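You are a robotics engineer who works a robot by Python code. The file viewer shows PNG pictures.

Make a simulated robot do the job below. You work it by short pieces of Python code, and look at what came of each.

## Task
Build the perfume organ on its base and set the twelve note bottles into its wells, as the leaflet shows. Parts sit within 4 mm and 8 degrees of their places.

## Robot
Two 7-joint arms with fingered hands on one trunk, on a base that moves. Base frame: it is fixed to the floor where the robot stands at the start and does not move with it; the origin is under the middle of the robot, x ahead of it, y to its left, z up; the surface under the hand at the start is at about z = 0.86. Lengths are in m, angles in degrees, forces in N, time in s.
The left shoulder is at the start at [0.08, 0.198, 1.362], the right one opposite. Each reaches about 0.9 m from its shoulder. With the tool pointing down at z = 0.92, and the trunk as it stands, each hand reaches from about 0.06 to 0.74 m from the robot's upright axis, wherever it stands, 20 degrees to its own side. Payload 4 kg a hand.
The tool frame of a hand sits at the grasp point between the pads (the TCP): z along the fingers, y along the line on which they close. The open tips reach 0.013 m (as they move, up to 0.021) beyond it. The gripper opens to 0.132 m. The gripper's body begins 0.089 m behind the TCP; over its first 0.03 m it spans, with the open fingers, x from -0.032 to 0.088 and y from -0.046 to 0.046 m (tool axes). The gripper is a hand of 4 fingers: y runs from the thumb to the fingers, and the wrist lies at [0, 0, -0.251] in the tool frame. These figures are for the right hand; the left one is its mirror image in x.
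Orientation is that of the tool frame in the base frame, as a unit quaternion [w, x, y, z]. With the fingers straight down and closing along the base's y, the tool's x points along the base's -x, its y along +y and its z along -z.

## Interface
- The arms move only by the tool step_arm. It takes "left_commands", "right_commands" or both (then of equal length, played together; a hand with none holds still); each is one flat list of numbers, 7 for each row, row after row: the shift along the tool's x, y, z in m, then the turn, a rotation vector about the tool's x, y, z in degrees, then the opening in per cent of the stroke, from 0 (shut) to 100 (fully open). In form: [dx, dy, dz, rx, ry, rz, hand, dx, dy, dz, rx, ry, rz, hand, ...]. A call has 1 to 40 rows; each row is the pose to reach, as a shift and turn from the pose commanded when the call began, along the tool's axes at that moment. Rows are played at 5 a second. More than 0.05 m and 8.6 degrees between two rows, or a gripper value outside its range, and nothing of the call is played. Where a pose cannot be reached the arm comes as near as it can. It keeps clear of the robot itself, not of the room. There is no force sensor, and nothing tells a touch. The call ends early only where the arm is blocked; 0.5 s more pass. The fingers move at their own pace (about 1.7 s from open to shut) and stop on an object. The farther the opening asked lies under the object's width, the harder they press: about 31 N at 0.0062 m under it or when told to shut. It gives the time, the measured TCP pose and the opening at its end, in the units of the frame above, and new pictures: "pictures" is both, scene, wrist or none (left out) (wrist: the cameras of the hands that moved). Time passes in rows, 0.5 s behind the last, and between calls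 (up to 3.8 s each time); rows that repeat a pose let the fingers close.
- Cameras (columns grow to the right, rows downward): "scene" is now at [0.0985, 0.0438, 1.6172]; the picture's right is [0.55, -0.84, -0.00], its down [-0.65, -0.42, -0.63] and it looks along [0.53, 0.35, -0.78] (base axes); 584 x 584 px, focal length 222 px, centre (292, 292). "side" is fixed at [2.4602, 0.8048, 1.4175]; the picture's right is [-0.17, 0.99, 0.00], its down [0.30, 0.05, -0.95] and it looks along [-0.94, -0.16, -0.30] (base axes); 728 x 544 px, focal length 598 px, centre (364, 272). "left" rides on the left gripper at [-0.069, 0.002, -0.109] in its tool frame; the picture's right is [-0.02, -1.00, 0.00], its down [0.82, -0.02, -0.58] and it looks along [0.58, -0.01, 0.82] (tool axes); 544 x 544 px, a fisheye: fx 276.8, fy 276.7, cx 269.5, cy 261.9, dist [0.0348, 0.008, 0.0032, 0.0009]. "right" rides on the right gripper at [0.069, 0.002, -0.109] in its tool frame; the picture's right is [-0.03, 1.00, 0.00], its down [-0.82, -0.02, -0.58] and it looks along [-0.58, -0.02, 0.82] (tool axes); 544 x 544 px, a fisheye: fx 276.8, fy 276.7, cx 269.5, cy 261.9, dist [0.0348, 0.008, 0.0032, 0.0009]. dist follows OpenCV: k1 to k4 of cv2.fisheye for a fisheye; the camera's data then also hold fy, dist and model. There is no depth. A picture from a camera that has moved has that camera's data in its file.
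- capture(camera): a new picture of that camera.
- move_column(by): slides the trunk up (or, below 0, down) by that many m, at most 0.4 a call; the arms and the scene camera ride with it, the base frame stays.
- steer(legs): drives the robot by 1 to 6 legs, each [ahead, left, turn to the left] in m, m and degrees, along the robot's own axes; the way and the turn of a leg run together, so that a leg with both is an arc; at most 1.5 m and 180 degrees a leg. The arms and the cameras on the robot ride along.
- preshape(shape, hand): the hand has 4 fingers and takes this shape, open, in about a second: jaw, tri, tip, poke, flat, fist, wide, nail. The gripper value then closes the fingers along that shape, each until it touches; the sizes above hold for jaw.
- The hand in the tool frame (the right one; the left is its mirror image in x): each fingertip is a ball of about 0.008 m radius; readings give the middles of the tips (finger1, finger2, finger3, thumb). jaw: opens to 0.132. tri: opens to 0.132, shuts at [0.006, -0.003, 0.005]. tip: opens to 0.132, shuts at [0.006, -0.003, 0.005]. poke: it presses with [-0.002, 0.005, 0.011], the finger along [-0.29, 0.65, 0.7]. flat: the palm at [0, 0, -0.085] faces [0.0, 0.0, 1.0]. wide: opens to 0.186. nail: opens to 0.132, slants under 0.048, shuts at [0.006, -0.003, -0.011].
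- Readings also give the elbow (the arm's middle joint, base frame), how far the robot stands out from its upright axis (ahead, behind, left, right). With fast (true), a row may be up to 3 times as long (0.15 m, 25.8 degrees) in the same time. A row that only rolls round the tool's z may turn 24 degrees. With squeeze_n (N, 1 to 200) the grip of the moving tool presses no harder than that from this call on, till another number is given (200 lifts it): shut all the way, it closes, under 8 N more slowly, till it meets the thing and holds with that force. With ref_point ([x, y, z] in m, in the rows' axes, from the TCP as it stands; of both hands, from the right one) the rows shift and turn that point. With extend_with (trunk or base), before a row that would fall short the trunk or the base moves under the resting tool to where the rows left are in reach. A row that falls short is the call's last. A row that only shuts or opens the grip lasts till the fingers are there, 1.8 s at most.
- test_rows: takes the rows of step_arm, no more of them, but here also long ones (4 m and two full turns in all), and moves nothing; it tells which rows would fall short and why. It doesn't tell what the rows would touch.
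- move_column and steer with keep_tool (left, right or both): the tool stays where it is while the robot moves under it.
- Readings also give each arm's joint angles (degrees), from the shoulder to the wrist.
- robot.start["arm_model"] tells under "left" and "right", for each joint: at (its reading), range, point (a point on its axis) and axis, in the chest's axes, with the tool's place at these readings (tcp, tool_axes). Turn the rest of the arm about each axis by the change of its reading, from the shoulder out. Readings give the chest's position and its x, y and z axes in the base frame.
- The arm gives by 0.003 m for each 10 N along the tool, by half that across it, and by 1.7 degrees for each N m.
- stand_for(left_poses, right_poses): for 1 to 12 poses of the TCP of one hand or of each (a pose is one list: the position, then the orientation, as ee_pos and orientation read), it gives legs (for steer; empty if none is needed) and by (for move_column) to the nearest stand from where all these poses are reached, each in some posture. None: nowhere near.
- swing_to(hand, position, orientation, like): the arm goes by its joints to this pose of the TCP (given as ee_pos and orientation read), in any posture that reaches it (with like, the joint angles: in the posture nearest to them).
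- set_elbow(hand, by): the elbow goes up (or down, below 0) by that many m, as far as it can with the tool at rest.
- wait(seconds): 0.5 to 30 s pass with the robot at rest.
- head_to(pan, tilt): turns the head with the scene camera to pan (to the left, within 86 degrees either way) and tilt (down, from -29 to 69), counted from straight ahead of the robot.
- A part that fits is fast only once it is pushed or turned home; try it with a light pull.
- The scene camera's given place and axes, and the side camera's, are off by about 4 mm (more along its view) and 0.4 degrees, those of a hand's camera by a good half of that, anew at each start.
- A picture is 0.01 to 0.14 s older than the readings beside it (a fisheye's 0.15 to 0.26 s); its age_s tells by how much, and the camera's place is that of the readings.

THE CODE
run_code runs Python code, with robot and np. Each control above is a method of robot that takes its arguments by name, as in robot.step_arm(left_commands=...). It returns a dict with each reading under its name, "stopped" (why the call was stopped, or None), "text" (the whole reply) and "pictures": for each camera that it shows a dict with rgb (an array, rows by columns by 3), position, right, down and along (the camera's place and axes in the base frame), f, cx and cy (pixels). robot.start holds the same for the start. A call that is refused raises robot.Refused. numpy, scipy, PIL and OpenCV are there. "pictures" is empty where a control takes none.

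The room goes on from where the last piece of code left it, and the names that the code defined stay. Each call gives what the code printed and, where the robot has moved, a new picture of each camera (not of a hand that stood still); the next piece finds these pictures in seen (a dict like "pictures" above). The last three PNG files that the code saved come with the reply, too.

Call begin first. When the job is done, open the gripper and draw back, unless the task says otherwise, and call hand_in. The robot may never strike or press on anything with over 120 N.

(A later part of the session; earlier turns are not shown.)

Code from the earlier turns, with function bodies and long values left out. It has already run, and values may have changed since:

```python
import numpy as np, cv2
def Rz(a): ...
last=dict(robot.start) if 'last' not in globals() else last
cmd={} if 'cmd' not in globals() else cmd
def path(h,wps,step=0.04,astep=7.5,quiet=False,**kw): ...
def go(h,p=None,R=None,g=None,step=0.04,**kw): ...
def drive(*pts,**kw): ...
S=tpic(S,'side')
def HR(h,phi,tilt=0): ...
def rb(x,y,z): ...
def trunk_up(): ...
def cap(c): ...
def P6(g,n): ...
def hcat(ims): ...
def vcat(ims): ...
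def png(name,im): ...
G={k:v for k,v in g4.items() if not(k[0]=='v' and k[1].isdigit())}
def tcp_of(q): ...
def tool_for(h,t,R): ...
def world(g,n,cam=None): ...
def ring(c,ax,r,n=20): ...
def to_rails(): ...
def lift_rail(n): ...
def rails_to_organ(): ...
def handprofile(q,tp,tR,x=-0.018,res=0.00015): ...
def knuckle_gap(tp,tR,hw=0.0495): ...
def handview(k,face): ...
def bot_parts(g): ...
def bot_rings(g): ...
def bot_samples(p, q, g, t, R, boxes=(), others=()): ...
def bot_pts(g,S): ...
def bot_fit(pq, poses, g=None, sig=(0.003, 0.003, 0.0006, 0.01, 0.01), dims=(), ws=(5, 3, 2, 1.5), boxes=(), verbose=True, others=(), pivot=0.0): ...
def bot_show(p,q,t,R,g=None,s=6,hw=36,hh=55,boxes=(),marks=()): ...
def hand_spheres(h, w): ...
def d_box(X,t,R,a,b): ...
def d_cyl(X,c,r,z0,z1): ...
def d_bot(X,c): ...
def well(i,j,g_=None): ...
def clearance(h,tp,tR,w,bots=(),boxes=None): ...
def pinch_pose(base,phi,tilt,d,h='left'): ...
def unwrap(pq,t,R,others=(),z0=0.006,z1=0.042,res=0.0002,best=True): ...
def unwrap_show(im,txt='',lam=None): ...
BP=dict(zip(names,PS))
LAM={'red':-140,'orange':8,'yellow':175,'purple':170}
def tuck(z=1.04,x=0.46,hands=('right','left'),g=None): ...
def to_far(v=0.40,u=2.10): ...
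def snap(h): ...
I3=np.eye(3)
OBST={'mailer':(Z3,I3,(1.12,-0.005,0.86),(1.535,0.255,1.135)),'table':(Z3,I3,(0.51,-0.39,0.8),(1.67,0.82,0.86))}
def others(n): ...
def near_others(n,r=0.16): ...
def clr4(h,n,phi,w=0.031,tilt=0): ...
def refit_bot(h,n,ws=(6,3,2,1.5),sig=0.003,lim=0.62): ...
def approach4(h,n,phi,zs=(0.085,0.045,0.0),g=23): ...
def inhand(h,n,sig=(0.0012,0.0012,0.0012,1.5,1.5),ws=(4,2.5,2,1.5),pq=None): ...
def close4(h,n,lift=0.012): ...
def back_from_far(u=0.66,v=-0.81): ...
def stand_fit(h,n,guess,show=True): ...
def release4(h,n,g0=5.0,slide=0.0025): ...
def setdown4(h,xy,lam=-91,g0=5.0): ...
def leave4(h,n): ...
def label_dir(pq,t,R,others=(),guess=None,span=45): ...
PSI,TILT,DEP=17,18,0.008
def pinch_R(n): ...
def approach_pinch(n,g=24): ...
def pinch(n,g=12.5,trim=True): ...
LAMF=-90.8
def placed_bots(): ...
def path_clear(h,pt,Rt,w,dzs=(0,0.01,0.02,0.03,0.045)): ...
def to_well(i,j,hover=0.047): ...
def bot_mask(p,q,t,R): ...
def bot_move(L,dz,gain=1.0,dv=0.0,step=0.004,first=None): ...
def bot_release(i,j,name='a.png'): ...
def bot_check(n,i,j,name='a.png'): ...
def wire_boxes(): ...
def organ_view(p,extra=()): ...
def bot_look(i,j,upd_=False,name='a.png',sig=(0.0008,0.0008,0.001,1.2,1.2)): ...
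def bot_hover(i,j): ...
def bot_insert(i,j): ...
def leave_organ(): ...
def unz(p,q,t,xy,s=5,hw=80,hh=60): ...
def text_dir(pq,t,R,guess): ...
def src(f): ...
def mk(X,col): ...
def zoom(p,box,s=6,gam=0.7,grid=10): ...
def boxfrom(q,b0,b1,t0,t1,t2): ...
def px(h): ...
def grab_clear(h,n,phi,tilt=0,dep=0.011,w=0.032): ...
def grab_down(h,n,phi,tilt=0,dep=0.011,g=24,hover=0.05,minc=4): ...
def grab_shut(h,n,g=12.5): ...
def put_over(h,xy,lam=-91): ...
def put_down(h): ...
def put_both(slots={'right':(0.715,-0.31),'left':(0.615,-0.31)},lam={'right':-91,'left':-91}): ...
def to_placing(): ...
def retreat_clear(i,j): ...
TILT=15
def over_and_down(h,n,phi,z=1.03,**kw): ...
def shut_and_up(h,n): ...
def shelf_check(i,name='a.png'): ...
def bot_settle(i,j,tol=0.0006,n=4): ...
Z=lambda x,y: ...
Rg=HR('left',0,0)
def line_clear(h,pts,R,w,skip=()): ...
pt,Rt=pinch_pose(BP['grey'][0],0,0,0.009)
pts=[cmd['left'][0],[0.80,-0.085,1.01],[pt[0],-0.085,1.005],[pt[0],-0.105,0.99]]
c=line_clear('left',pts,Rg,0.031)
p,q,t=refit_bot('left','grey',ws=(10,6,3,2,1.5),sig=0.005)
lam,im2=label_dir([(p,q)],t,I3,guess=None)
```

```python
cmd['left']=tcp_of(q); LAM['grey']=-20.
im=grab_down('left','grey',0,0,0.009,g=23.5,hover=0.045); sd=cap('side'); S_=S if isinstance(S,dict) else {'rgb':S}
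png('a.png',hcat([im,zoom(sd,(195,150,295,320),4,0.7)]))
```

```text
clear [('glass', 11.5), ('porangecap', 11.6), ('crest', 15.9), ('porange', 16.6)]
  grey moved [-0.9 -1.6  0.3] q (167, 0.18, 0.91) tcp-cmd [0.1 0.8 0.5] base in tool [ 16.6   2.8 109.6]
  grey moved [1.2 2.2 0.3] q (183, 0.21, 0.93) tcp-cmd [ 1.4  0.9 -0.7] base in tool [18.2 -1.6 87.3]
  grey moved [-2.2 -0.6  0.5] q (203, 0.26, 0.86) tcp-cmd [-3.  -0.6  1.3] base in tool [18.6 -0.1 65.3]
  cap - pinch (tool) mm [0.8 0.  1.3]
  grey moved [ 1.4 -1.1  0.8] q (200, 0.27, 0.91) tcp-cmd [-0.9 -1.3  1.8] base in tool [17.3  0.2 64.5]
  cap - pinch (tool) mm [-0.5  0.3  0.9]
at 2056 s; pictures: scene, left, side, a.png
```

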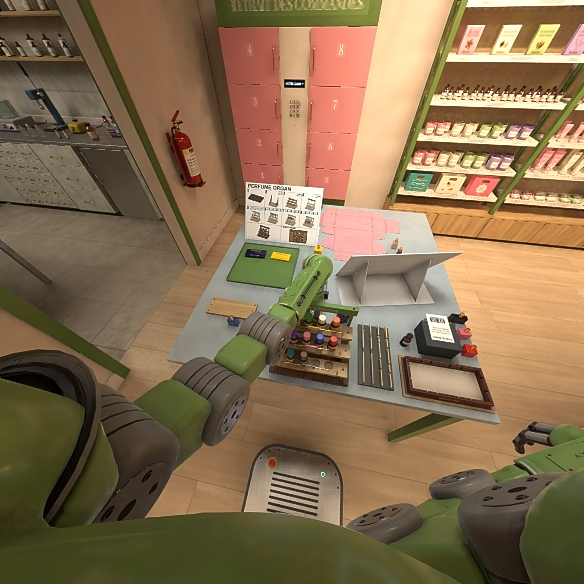

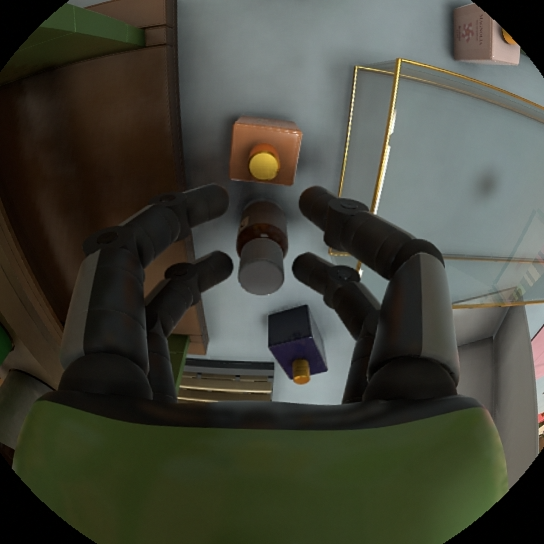

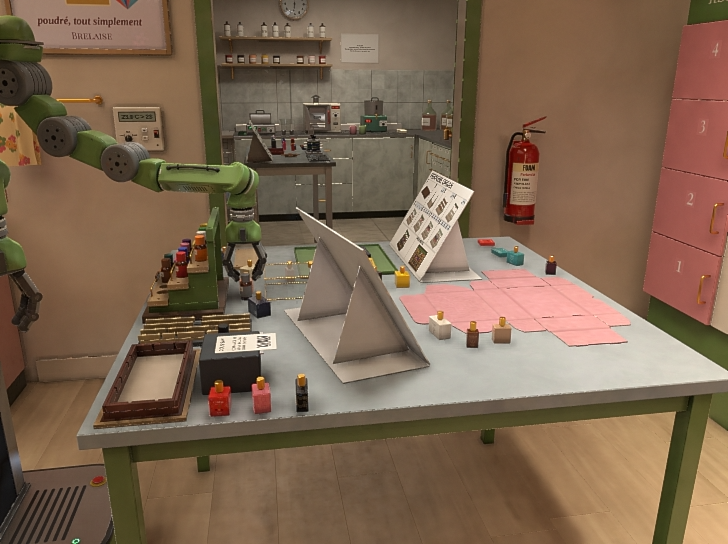

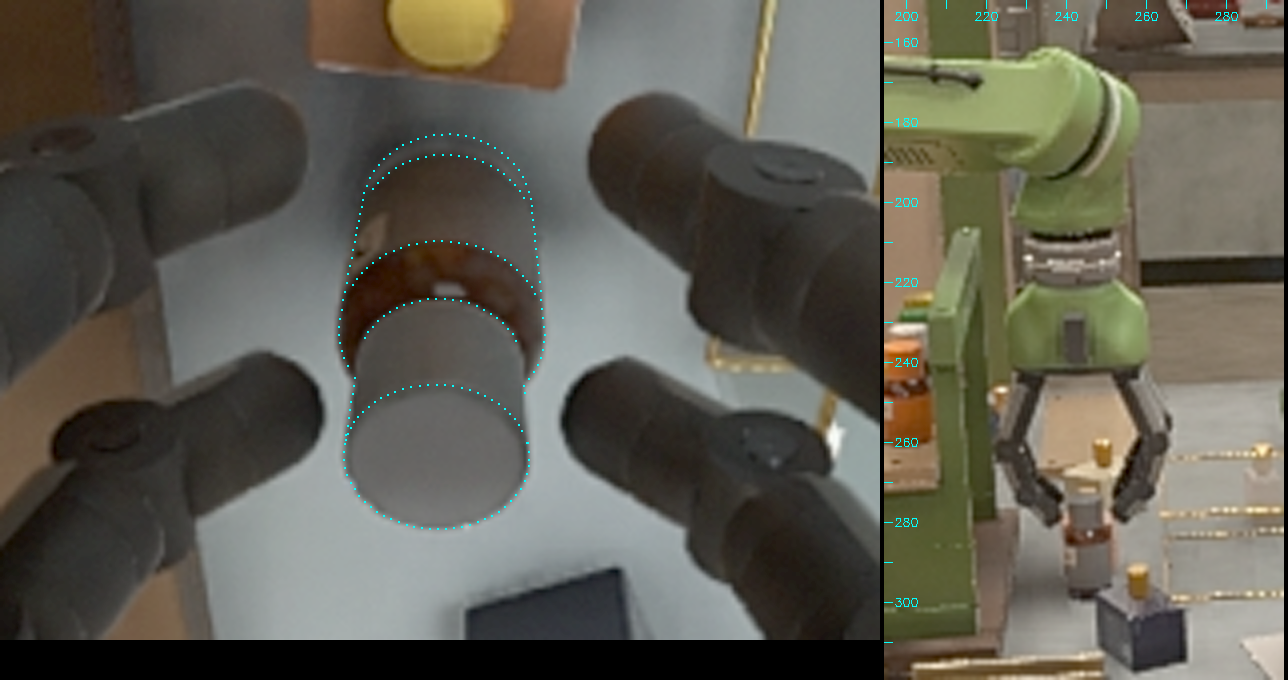

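```python
p,q,t=refit_bot.last; lam,im2=label_dir([(p,q)],t,I3,guess=-75,span=25); LAM['grey']=lam if abs(lam+75)<15 else -75.
im=grab_shut('left','grey'); p0=cmd['left'][0]
pts=[p0,p0+[0,0.002,0.035],[p0[0],-0.112,1.003],[p0[0],-0.09,1.015],[0.76,-0.09,1.02]]
c=line_clear('left',pts,Rg,0.018,skip=('grey',)); print(c); assert c[0][1]>10
path('left',[(pts[1],None,None,0.008),(pts[2],None,None,0.012),(pts[3],None,None,0.015),(pts[4],None,None,0.03)],quiet=True)
go('left',[0.70,-0.16,1.02],quiet=True); drive((1.03,-0.885,90))
im3=inhand('left','grey'); png('a.png',vcat([hcat([im,im3]),im2]))
```

```text
label -85.9 [(np.float64(-85.9), np.float64(4.6))]
  grey in tool [16.6  0.7 65. ] axis [ 0.  -1.2] world tilt [-0.   1.4] q (141, 0.24, 0.87) w 0.0172
[('porangecap', 10.9), ('crest', 18.9), ('glass', 21.5), ('porange', 26.6)]
robot [ 1.029 -0.888 89.9  ] out [0.647, 0.275, 0.444, 0.588]
  grey in tool [16.7 -0.4 64.2] axis [-0.8 -0.4] world tilt [-1.   0.4] q (126, 0.29, 0.75) w 0.0172
at 2071 s; pictures: scene, right, left, side, a.png
```

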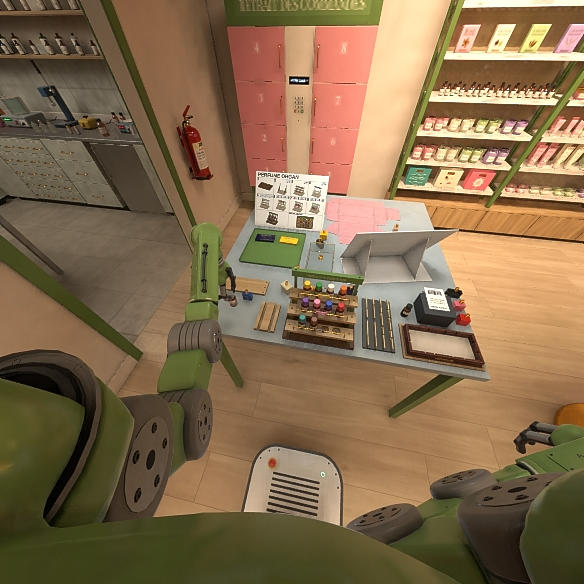

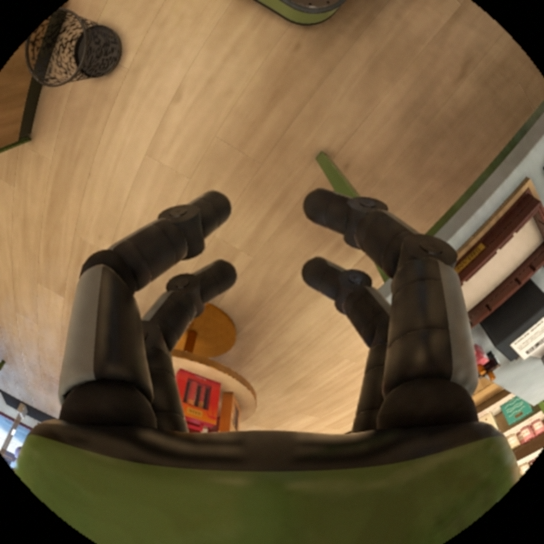

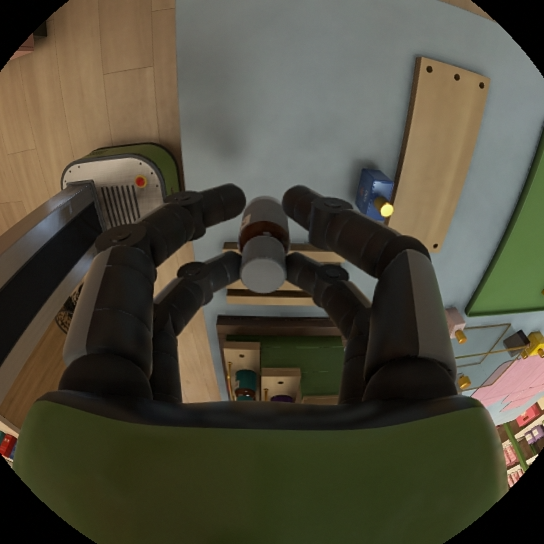

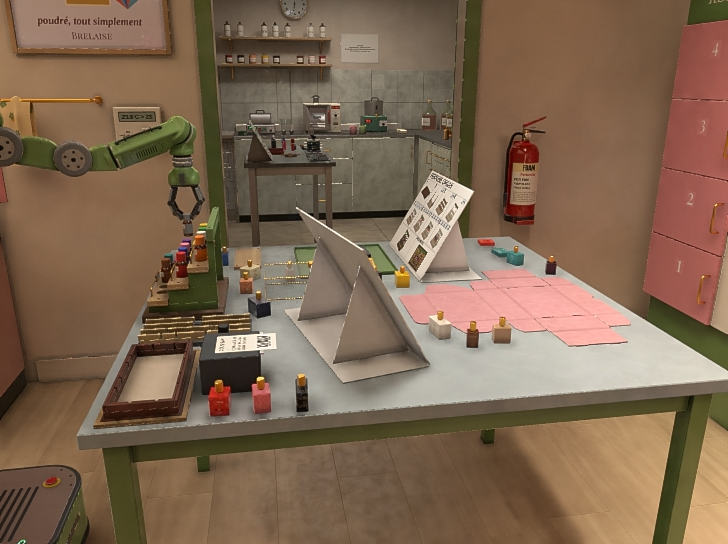

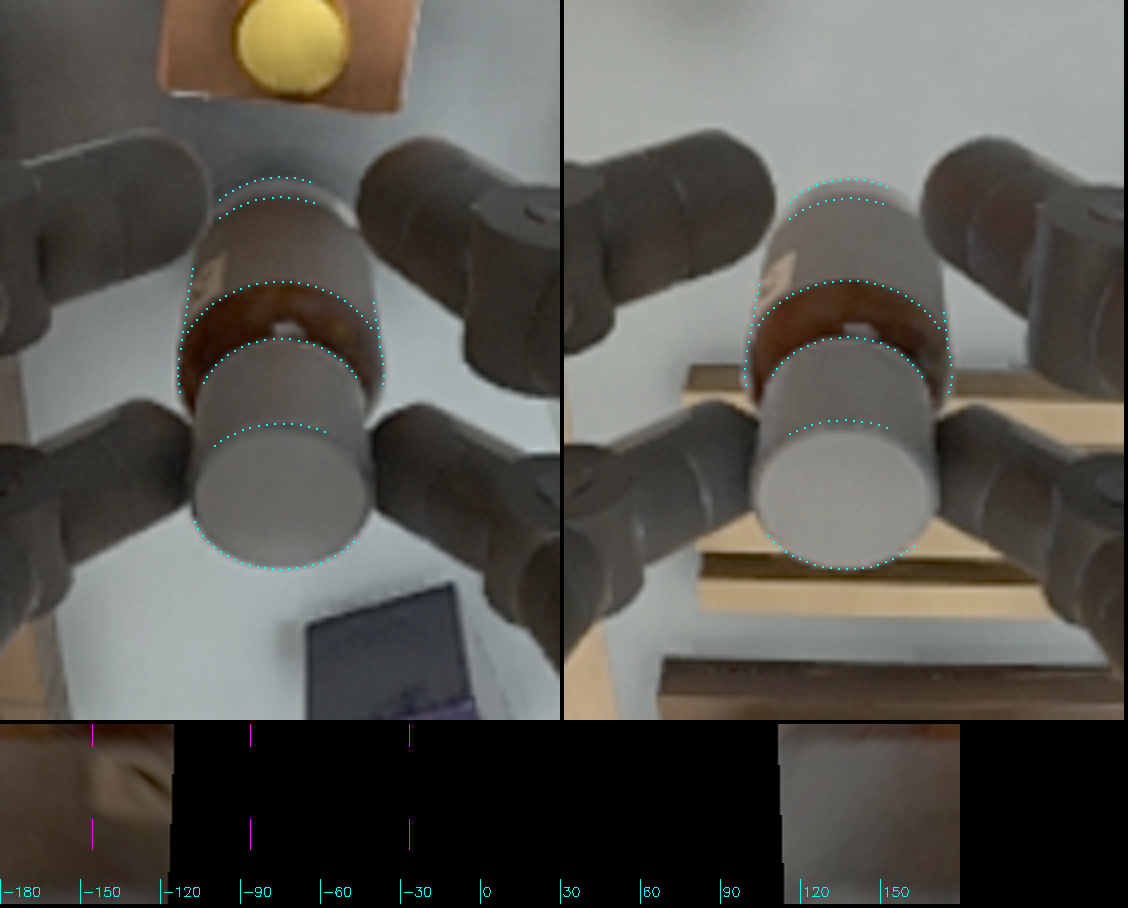

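```python
put_over('left',(0.68,-0.31),-82); im0=put_down('left'); p0=cmd['left'][0]
path('left',[(p0+[0,0,0.03],None,None,0.015),(np.r_[p0[:2],1.0],None,None,0.03),([0.70,-0.33,1.0],HR('left',115,15))],quiet=True)
PSI=20
im=approach_pinch('grey'); png('b.png',hcat([im0,im]))
```

```text
grey clear [('table', 51.3), ('pblue', 63.7), ('rack', 87.7)]
  grey in tool [15.2  0.2 64.3] axis [ 0.9 -0.5] world tilt [1.7 0.3] q (132, 0.24, 0.85) w 0.0171
  in-hand height change mm 1.0
  grey moved [-0.4  1.4  0.7] q (184, 0.28, 0.88) tcp-cmd [-1.   0.8 -0.2] base in tool [15.7  0.3 92.1]
 clear [('table', 43.3), ('rack', 44.2), ('pblue', 78.5)]
  grey moved [ 0.5 -2.2 -0.5] q (192, 0.46, 0.72) tcp-cmd [-1.6  2.5 -0.5] base in tool [-15.9  -0.1 110.3]
  label -45.6 [(np.float64(-45.6), np.float64(9.4))]
  grey moved [-0.6  1.3  0.4] q (220, 0.27, 0.86) tcp-cmd [ 2.6 -0.2  0.1] base in tool [ 0.7 -0.1 85.2]
  grey moved [0.8 0.4 0.8] q (239, 0.3, 0.9) tcp-cmd [0.5 0.7 0.2] base in tool [ 2.1 -0.3 62.7]
  cap - pinch (tool) mm [-0.4 -0.2  0.1]
  label -86.1 [(np.float64(-86.1), np.float64(10.9))]
at 2089 s; pictures: scene, left, side, b.png
```

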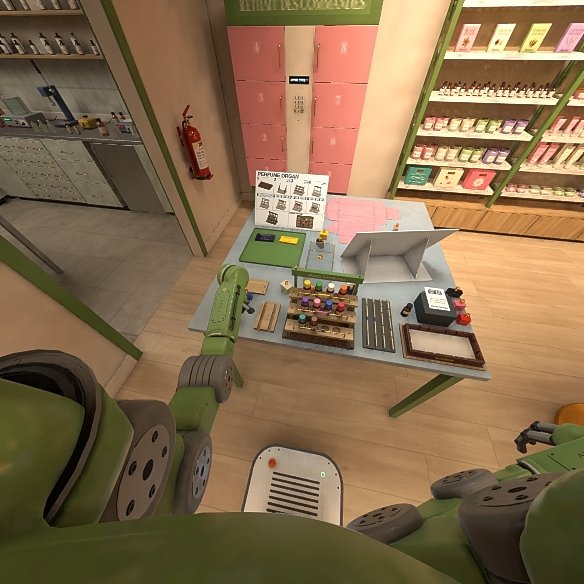

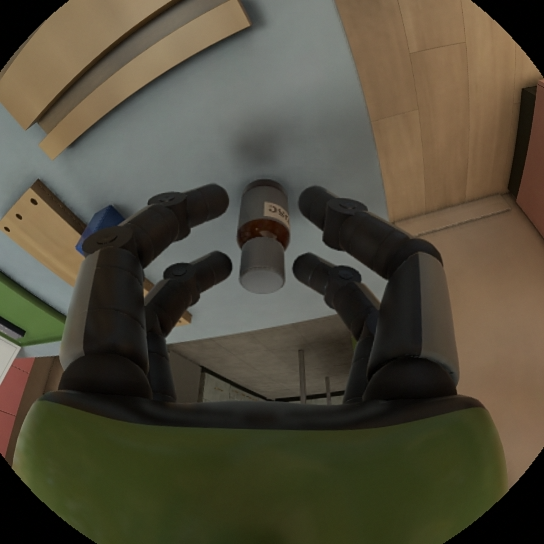

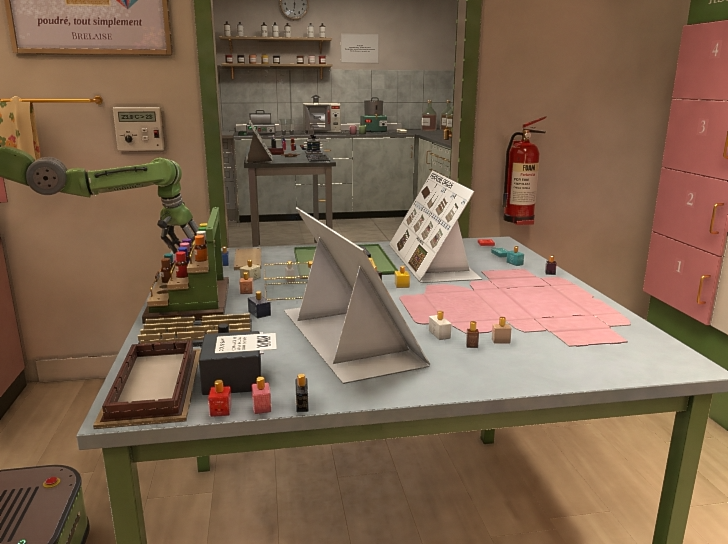

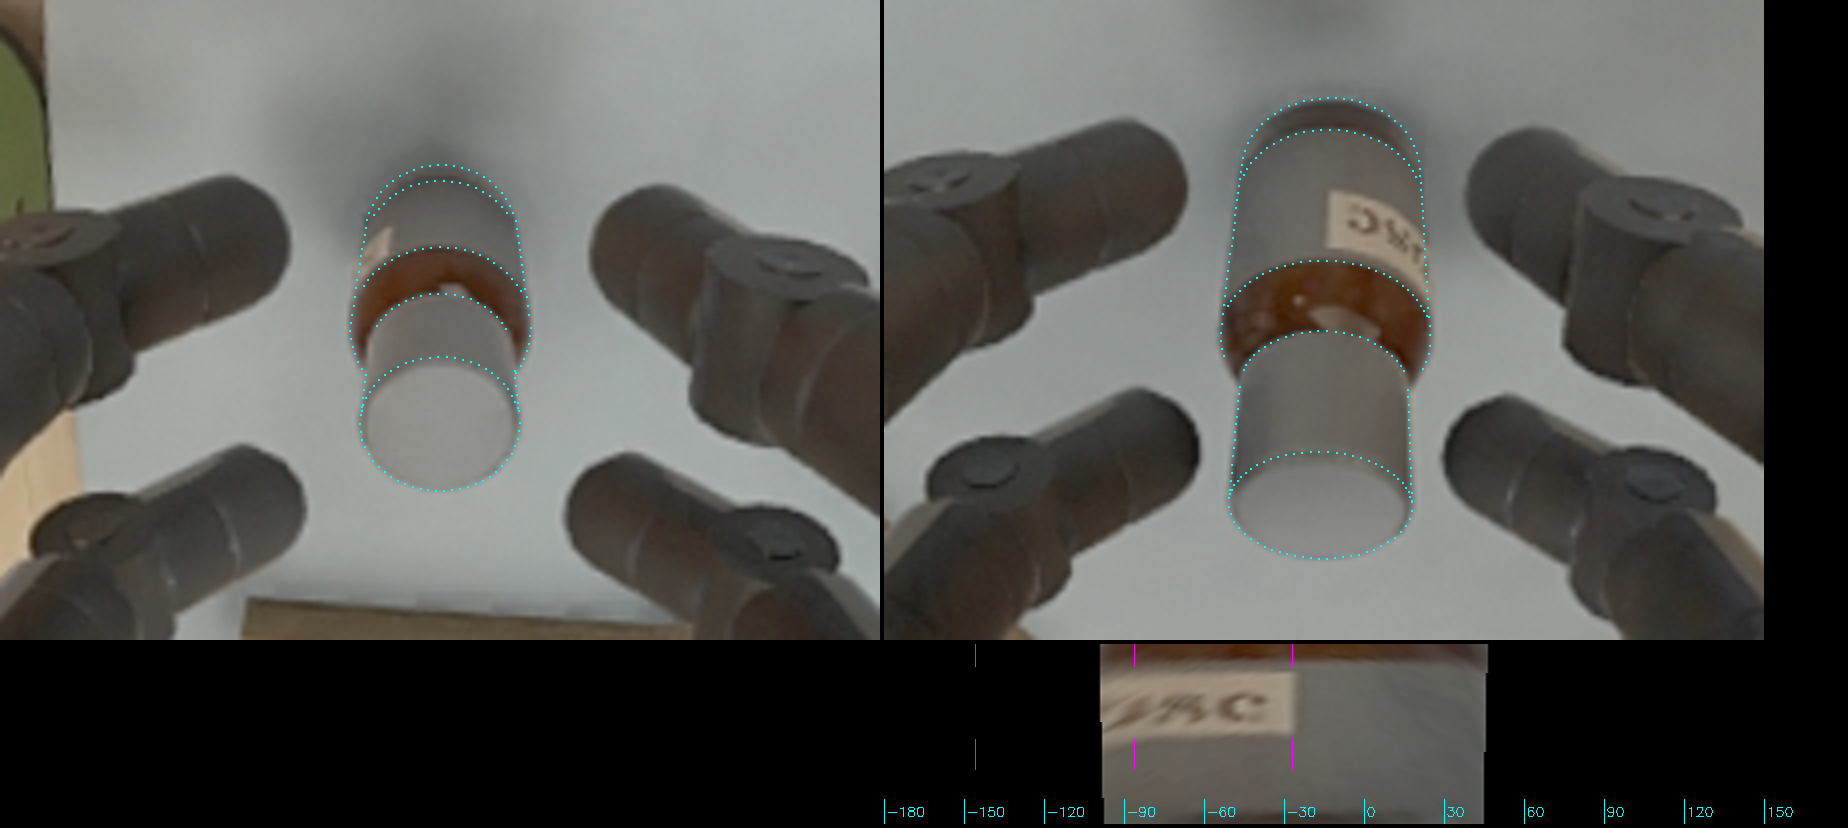

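```python
go('left',cmd['left'][0]+[0,0,0.045],step=0.01,quiet=True)
im=grab_down('left','grey',LAM['grey']+180+PSI,TILT,DEP); p,q,t=refit_bot.last; lam,im1=label_dir([(p,q)],t,I3,guess=LAM['grey'],span=12)
im2=grab_shut('left','grey'); png('b.png',vcat([hcat([im,im2]),im1]))
assert retreat_clear(1,2)>1
wp=to_well(1,2); pt,Rt=tool_for('left',well(1,2),Rz(LAMF)); c=path_clear('left',pt+[0,0,0.001],Rt,0.018); print(c); assert c[0][1]>2.5
path('left',wp[:4],quiet=True); L=bot_look(1,2,upd_=True); g1=shelf_check(1,'c.png'); L=bot_settle(1,2)
```

```text
clear [('table', 43.3), ('rack', 44.8), ('pblue', 81.6), ('shelf_2', 155.3)]
  grey moved [-1.2 -1.8 -0.3] q (186, 0.37, 0.83) tcp-cmd [-1.3 -2.2  0.3] base in tool [-10.4   0.6 112.3]
  grey moved [ 0.7  0.7 -0.2] q (218, 0.31, 0.86) tcp-cmd [ 0.9  0.3 -1.1] base in tool [-3.2  0.1 85.8]
  grey moved [0.7 0.1 0.4] q (245, 0.3, 0.84) tcp-cmd [1.3 1.5 0.1] base in tool [ 1.4 -1.3 62.8]
  cap - pinch (tool) mm [-1.  -1.1 -0.2]
  label -83.9 [(np.float64(-83.9), np.float64(7.7))]
  grey in tool [ 2.6 -1.5 63.6] axis [13.5  0.8] world tilt [ 1.  -0.9] q (144, 0.21, 0.93) w 0.0162
 retreat [[('brown', 2.4), ('rail_pink', 5.5)], [('brown', 8.9), ('rail_pink', 14.9)], [('brown', 27.4), ('rail_pink', 34.0)]]
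[('brown', 4.7), ('rail_pink', 6.8), ('rail_brown', 12.1), ('shelf_2', 12.6)]
  base-well [ -0.7 -10.5  45.7] fit [ -0.3 -10.2  45.9] tilt [-0.8 -0.7] | tcp-cmd [-1.2  4.  -0.5] (388, 0.24) (150, 0.23, 0.9) [('red', 33.0), ('brown', 34.2)]
shelf_1 shift mm [-0.3   0.04  0.  ] rz 0.0
  base-well [ -0.9 -10.7  45.9] fit [ -0.7 -10.5  46. ] tilt [-0.4 -0.6] | tcp-cmd [-1.4  3.8 -0.3] (384, 0.26) (149, 0.22, 0.91) [('red', 33.3), ('brown', 34.3)]
  base-well [ 0.5 -2.9 36.5] fit [ 0.3 -2.7 36.6] tilt [ 0.  -0.5] | tcp-cmd [ 0.5 -2.2  2.5] (388, 0.26) (147, 0.22, 0.9) [('red', 23.6), ('brown', 25.5)]
  base-well [ 1.5  0.4 12.5] fit [ 2.4  0.5 12.5] tilt [-1.1 -0.2] | tcp-cmd [ 1.2  0.4 -0. ] (358, 0.29) (114, 0.23, 0.91) [('brown', 10.3), ('rail_pink', 11.7)]
  base-well [-0.2 -0.  10.4] fit [ 0.4  0.3 10.7] tilt [-0.7 -0.3] | tcp-cmd [-0.9 -0.3 -0.8] (354, 0.31) (117, 0.22, 0.89) [('brown', 8.0), ('rail_pink', 11.5)]
at 2112 s; pictures: scene, left, side, b.png, c.png, a.png
```

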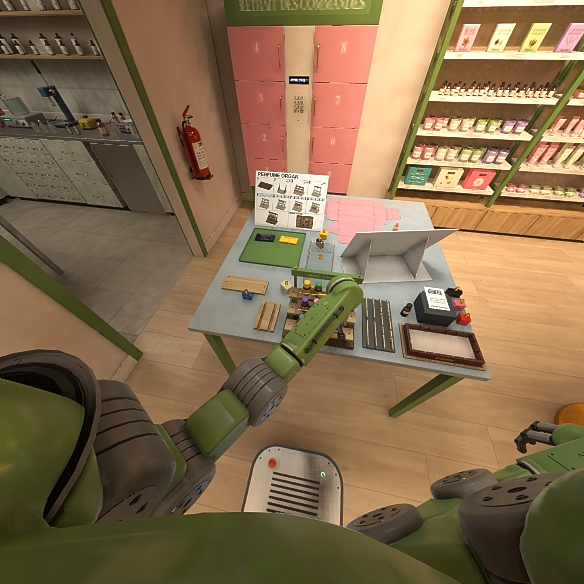

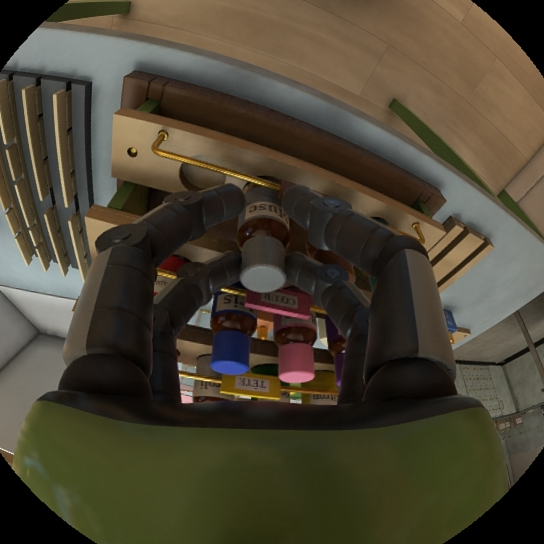

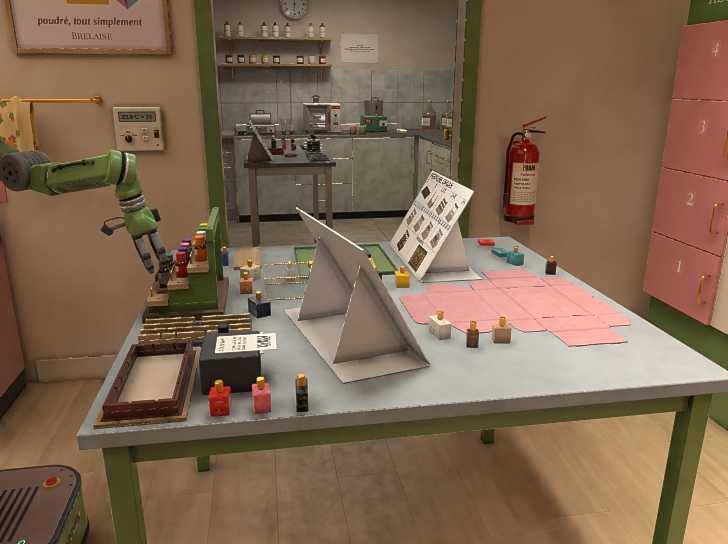

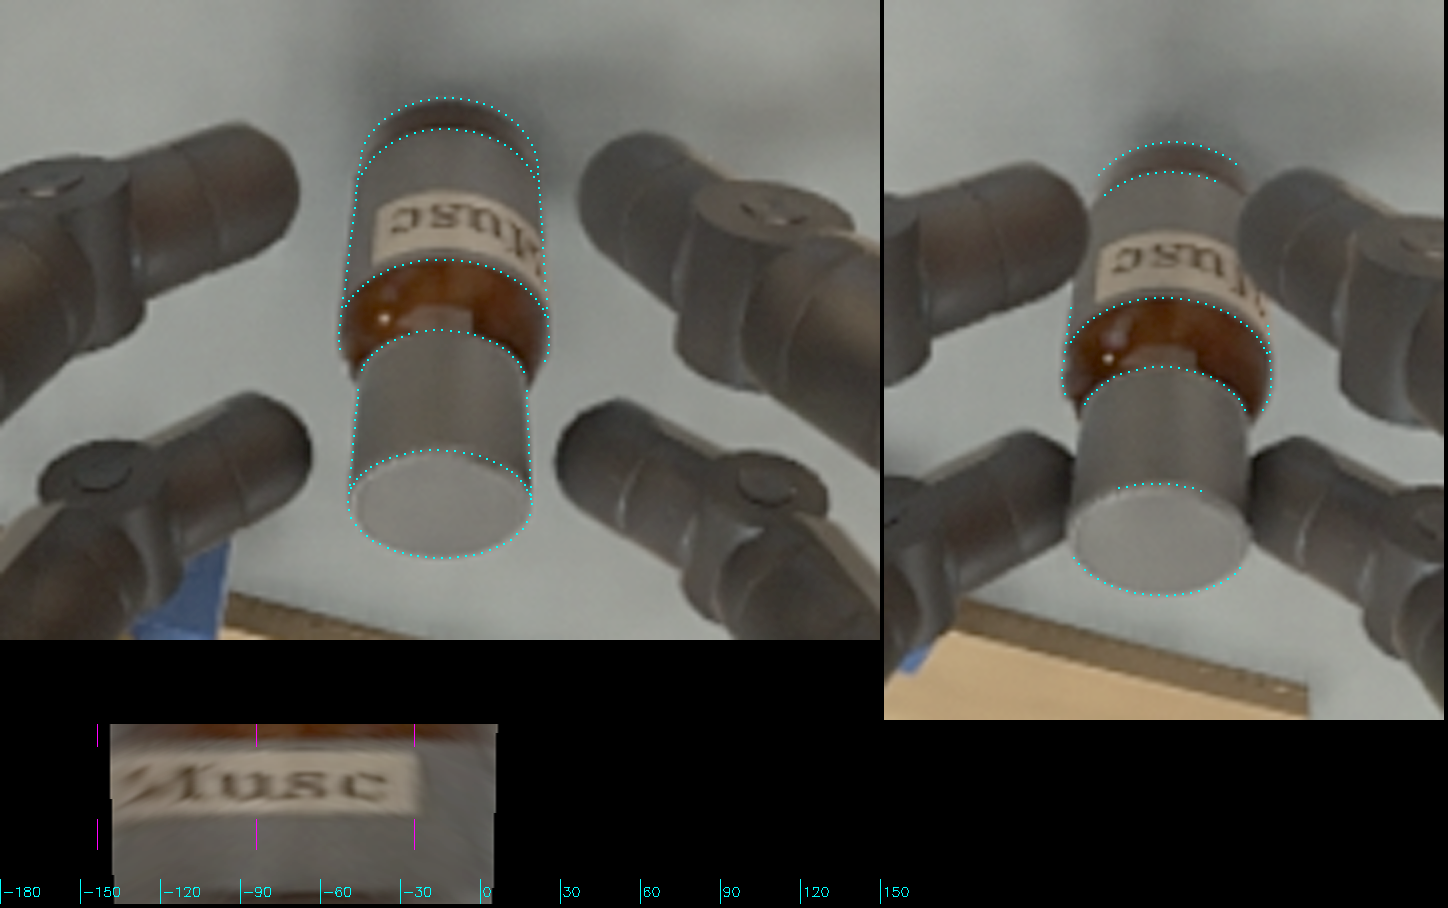

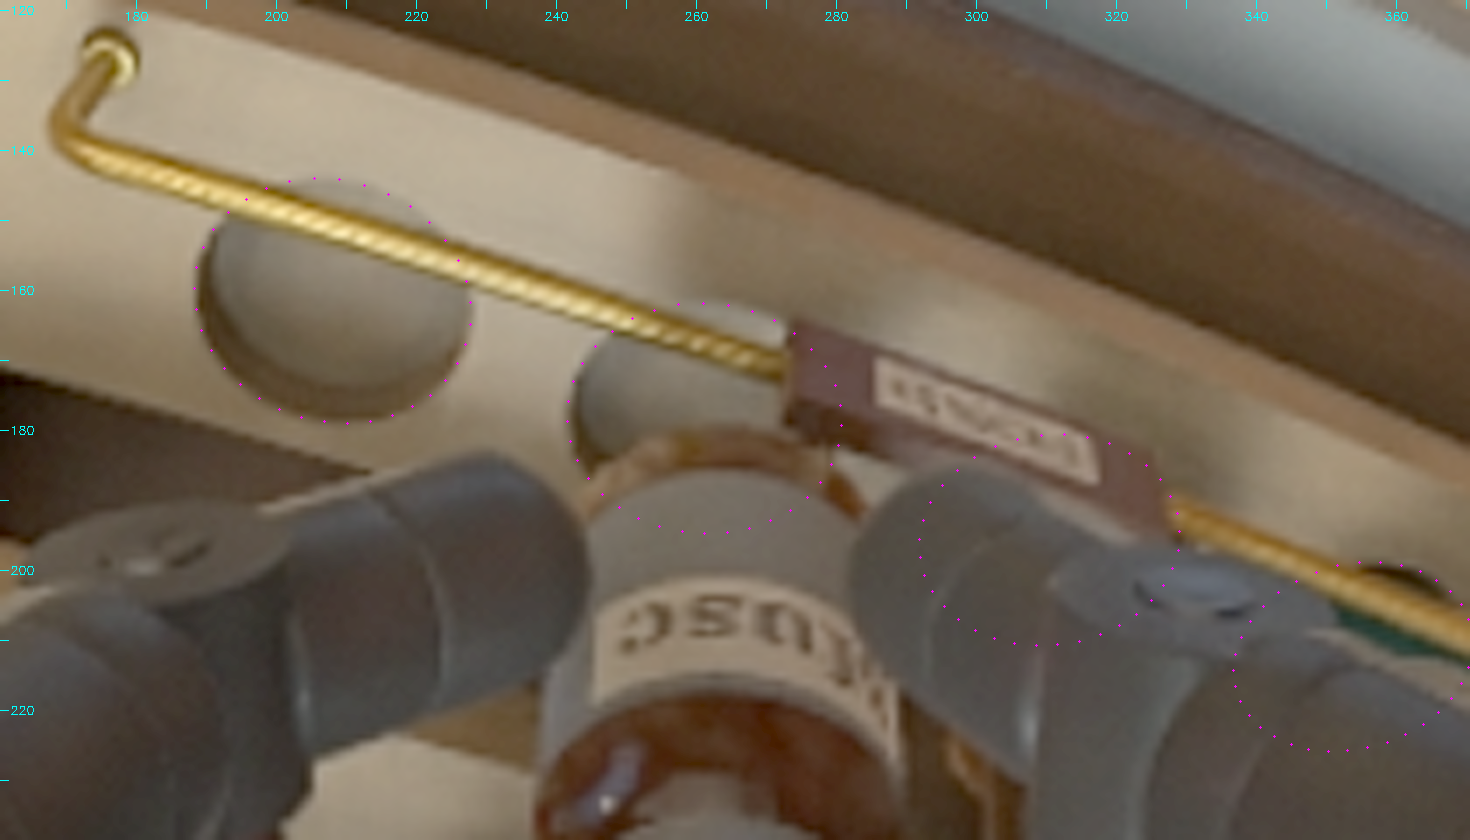

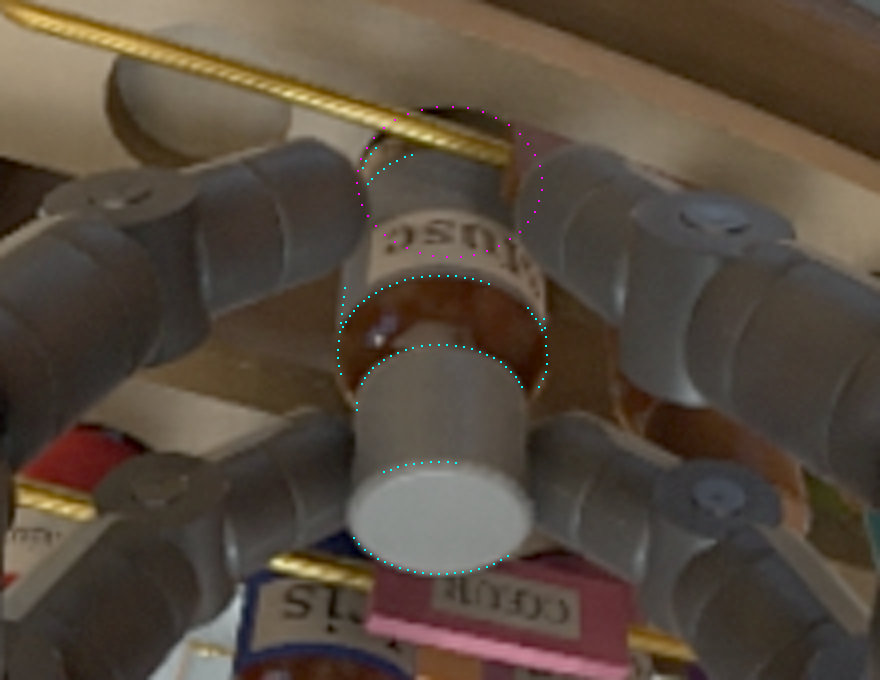

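```python
L=bot_look.last; L['e']=np.r_[0.0004,0.0001,L['e'][2]]
L=bot_insert(1,2); im=bot_release(1,2); LAM['grey']=LAMF
```

```text
base-well [-0.1  0.5  3.8] fit [0.4 1.  3.9] tilt [-0.3 -0.4] | tcp-cmd [ 0.3  0.6 -0.2] (343, 0.33) (107, 0.18, 0.92) [('brown', 5.4), ('rail_pink', 7.6)]
  base-well [-0.5  0.2 -0.1] fit [-0.3  0.6  0.3] tilt [-0.1 -0.6] | tcp-cmd [0.  0.1 0.7] (325, 0.33) (107, 0.25, 0.93) [('brown', 4.1), ('rail_pink', 7.0)]
  grey placed: off mm [ 0.8 -1.2 -0.1] tilt [-1.6  2.1] (161, 0.31, 0.83)
  label -88.6 [(np.float64(-88.6), np.float64(9.4))]
at 2121 s; pictures: scene, left, side, a.png
```

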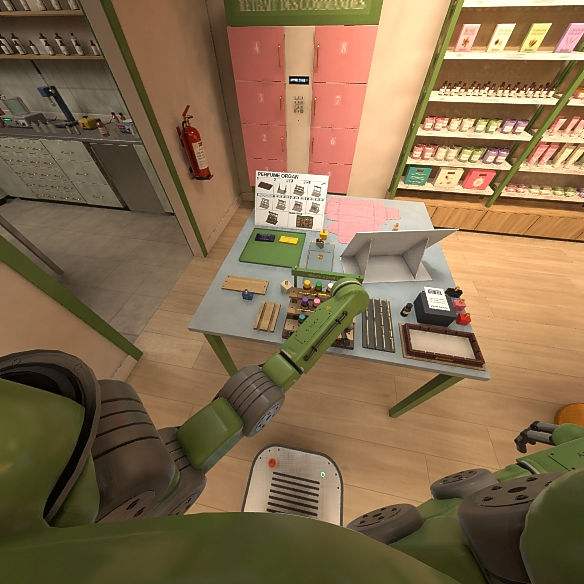

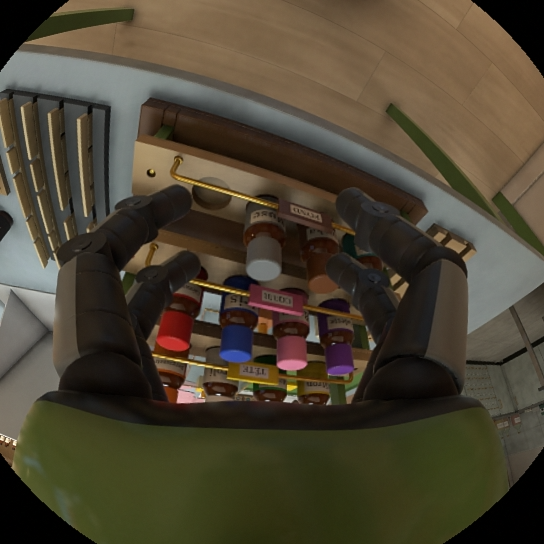

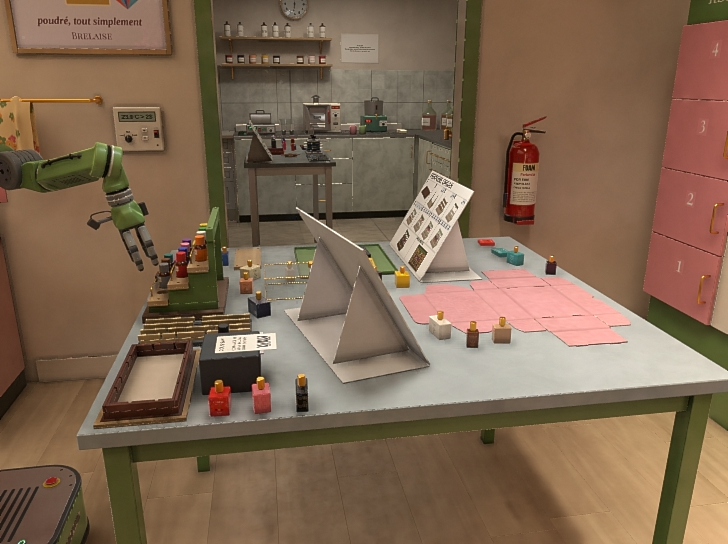

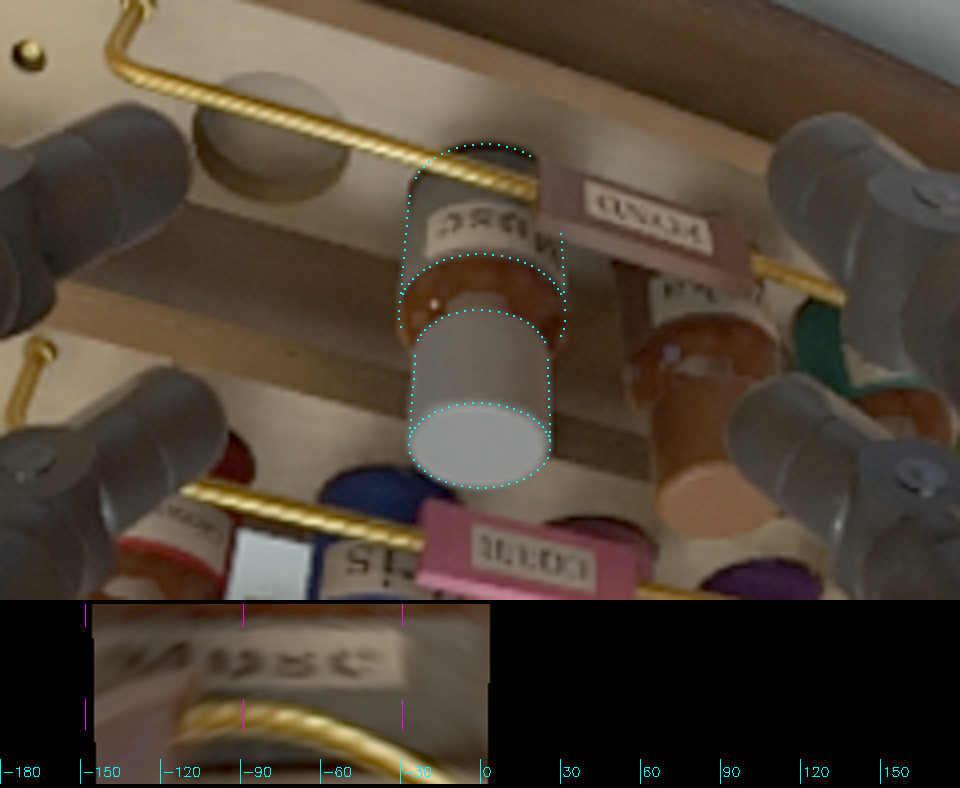

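```python
leave_organ(); go('left',rb(0.46,0.22,1.04),HR('left',100,0),g=24,quiet=True); trunk_up()
drive((1.50,-0.885,90),(1.52,-0.76,90))
for phi,tilt in((109,15),(105,15),(70,0),(50,0),(30,0),(10,0)): print(phi,tilt,grab_clear('left','black',phi,tilt,0.008 if tilt else 0.011))
```

```text
robot [ 1.503 -0.89  89.   ] out [0.52, 0.275, 0.283, 0.59]
robot [ 1.517 -0.756 90.   ] out [0.523, 0.275, 0.284, 0.589]
109 15 [('bbox', -12.3), ('blabel', 19.0), ('table', 43.3), ('brack', 43.6)]
105 15 [('bbox', -10.6), ('blabel', 20.7), ('brack', 43.1), ('table', 43.3)]
70 0 [('bbox', 1.0), ('blabel', 25.3), ('brack', 31.6), ('table', 49.6)]
50 0 [('bbox', 8.1), ('brack', 26.4), ('blabel', 37.3), ('table', 49.6)]
30 0 [('bbox', 18.4), ('brack', 25.2), ('table', 49.6), ('blabel', 50.8)]
10 0 [('brack', 27.9), ('bbox', 31.5), ('table', 49.6), ('blabel', 63.7)]
at 2131 s; pictures: scene, right, left, side
```

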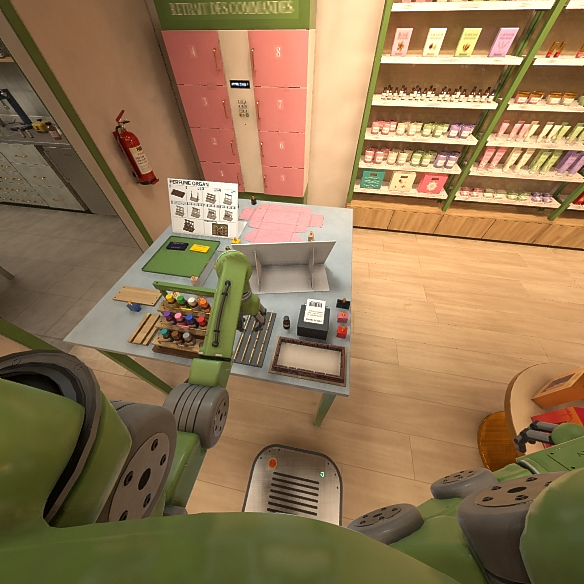

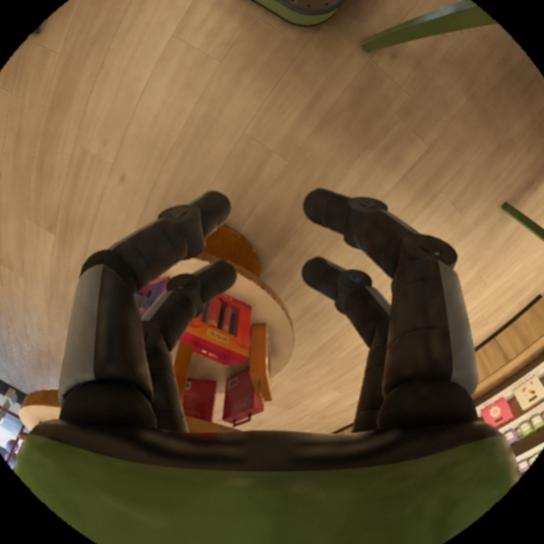

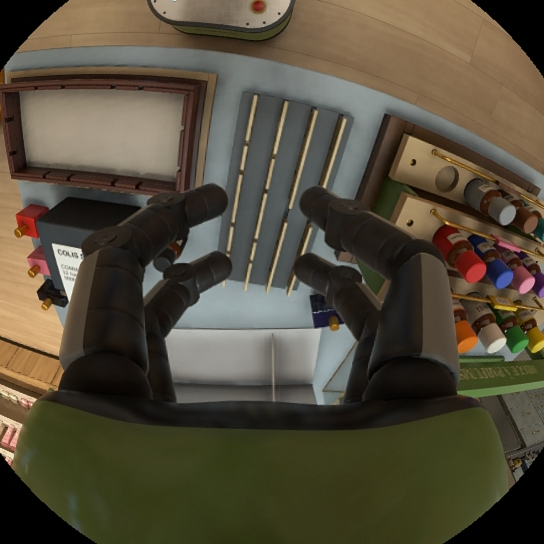

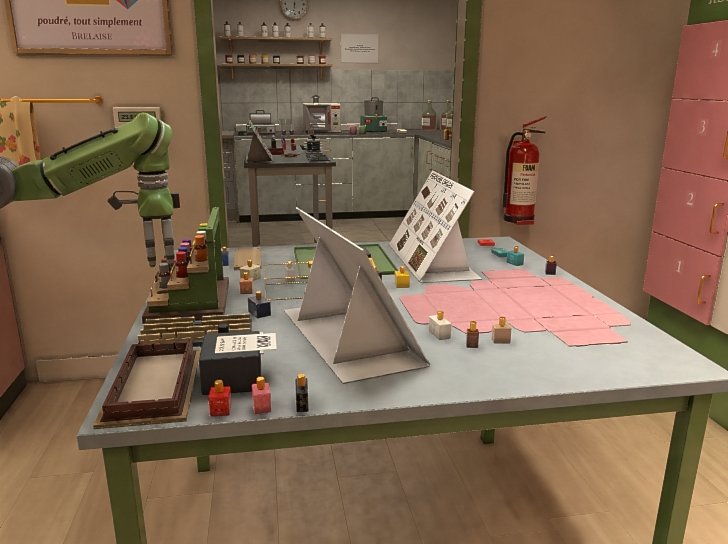

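```python
go('left',[1.36,-0.25,1.04],HR('left',70,0),quiet=True)
lam=over_and_down('left','black',25,z=1.02)
```

```text
clear [('bbox', 21.4), ('brack', 25.5), ('table', 49.6), ('blabel', 54.3)]
  black moved [-1.1  1.1 -0.2] q (168, 0.34, 0.86) tcp-cmd [-1.5 -1.6  2.4] base in tool [ 19.8  -1.9 115. ]
  black moved [-0.1 -0.4 -0.3] q (199, 0.31, 0.9) tcp-cmd [-0.8  1.8 -1.2] base in tool [17.3  2.4 85.6]
  black moved [ 1.   0.2 -0. ] q (199, 0.31, 0.85) tcp-cmd [ 1.  -0.3  1.2] base in tool [18.3 -0.6 63.6]
  cap - pinch (tool) mm [ 0.3 -0.5  1.2]
  label -88.1 [(np.float64(-88.1), np.float64(16.3))]
at 2139 s; pictures: scene, left, side, a.png
```

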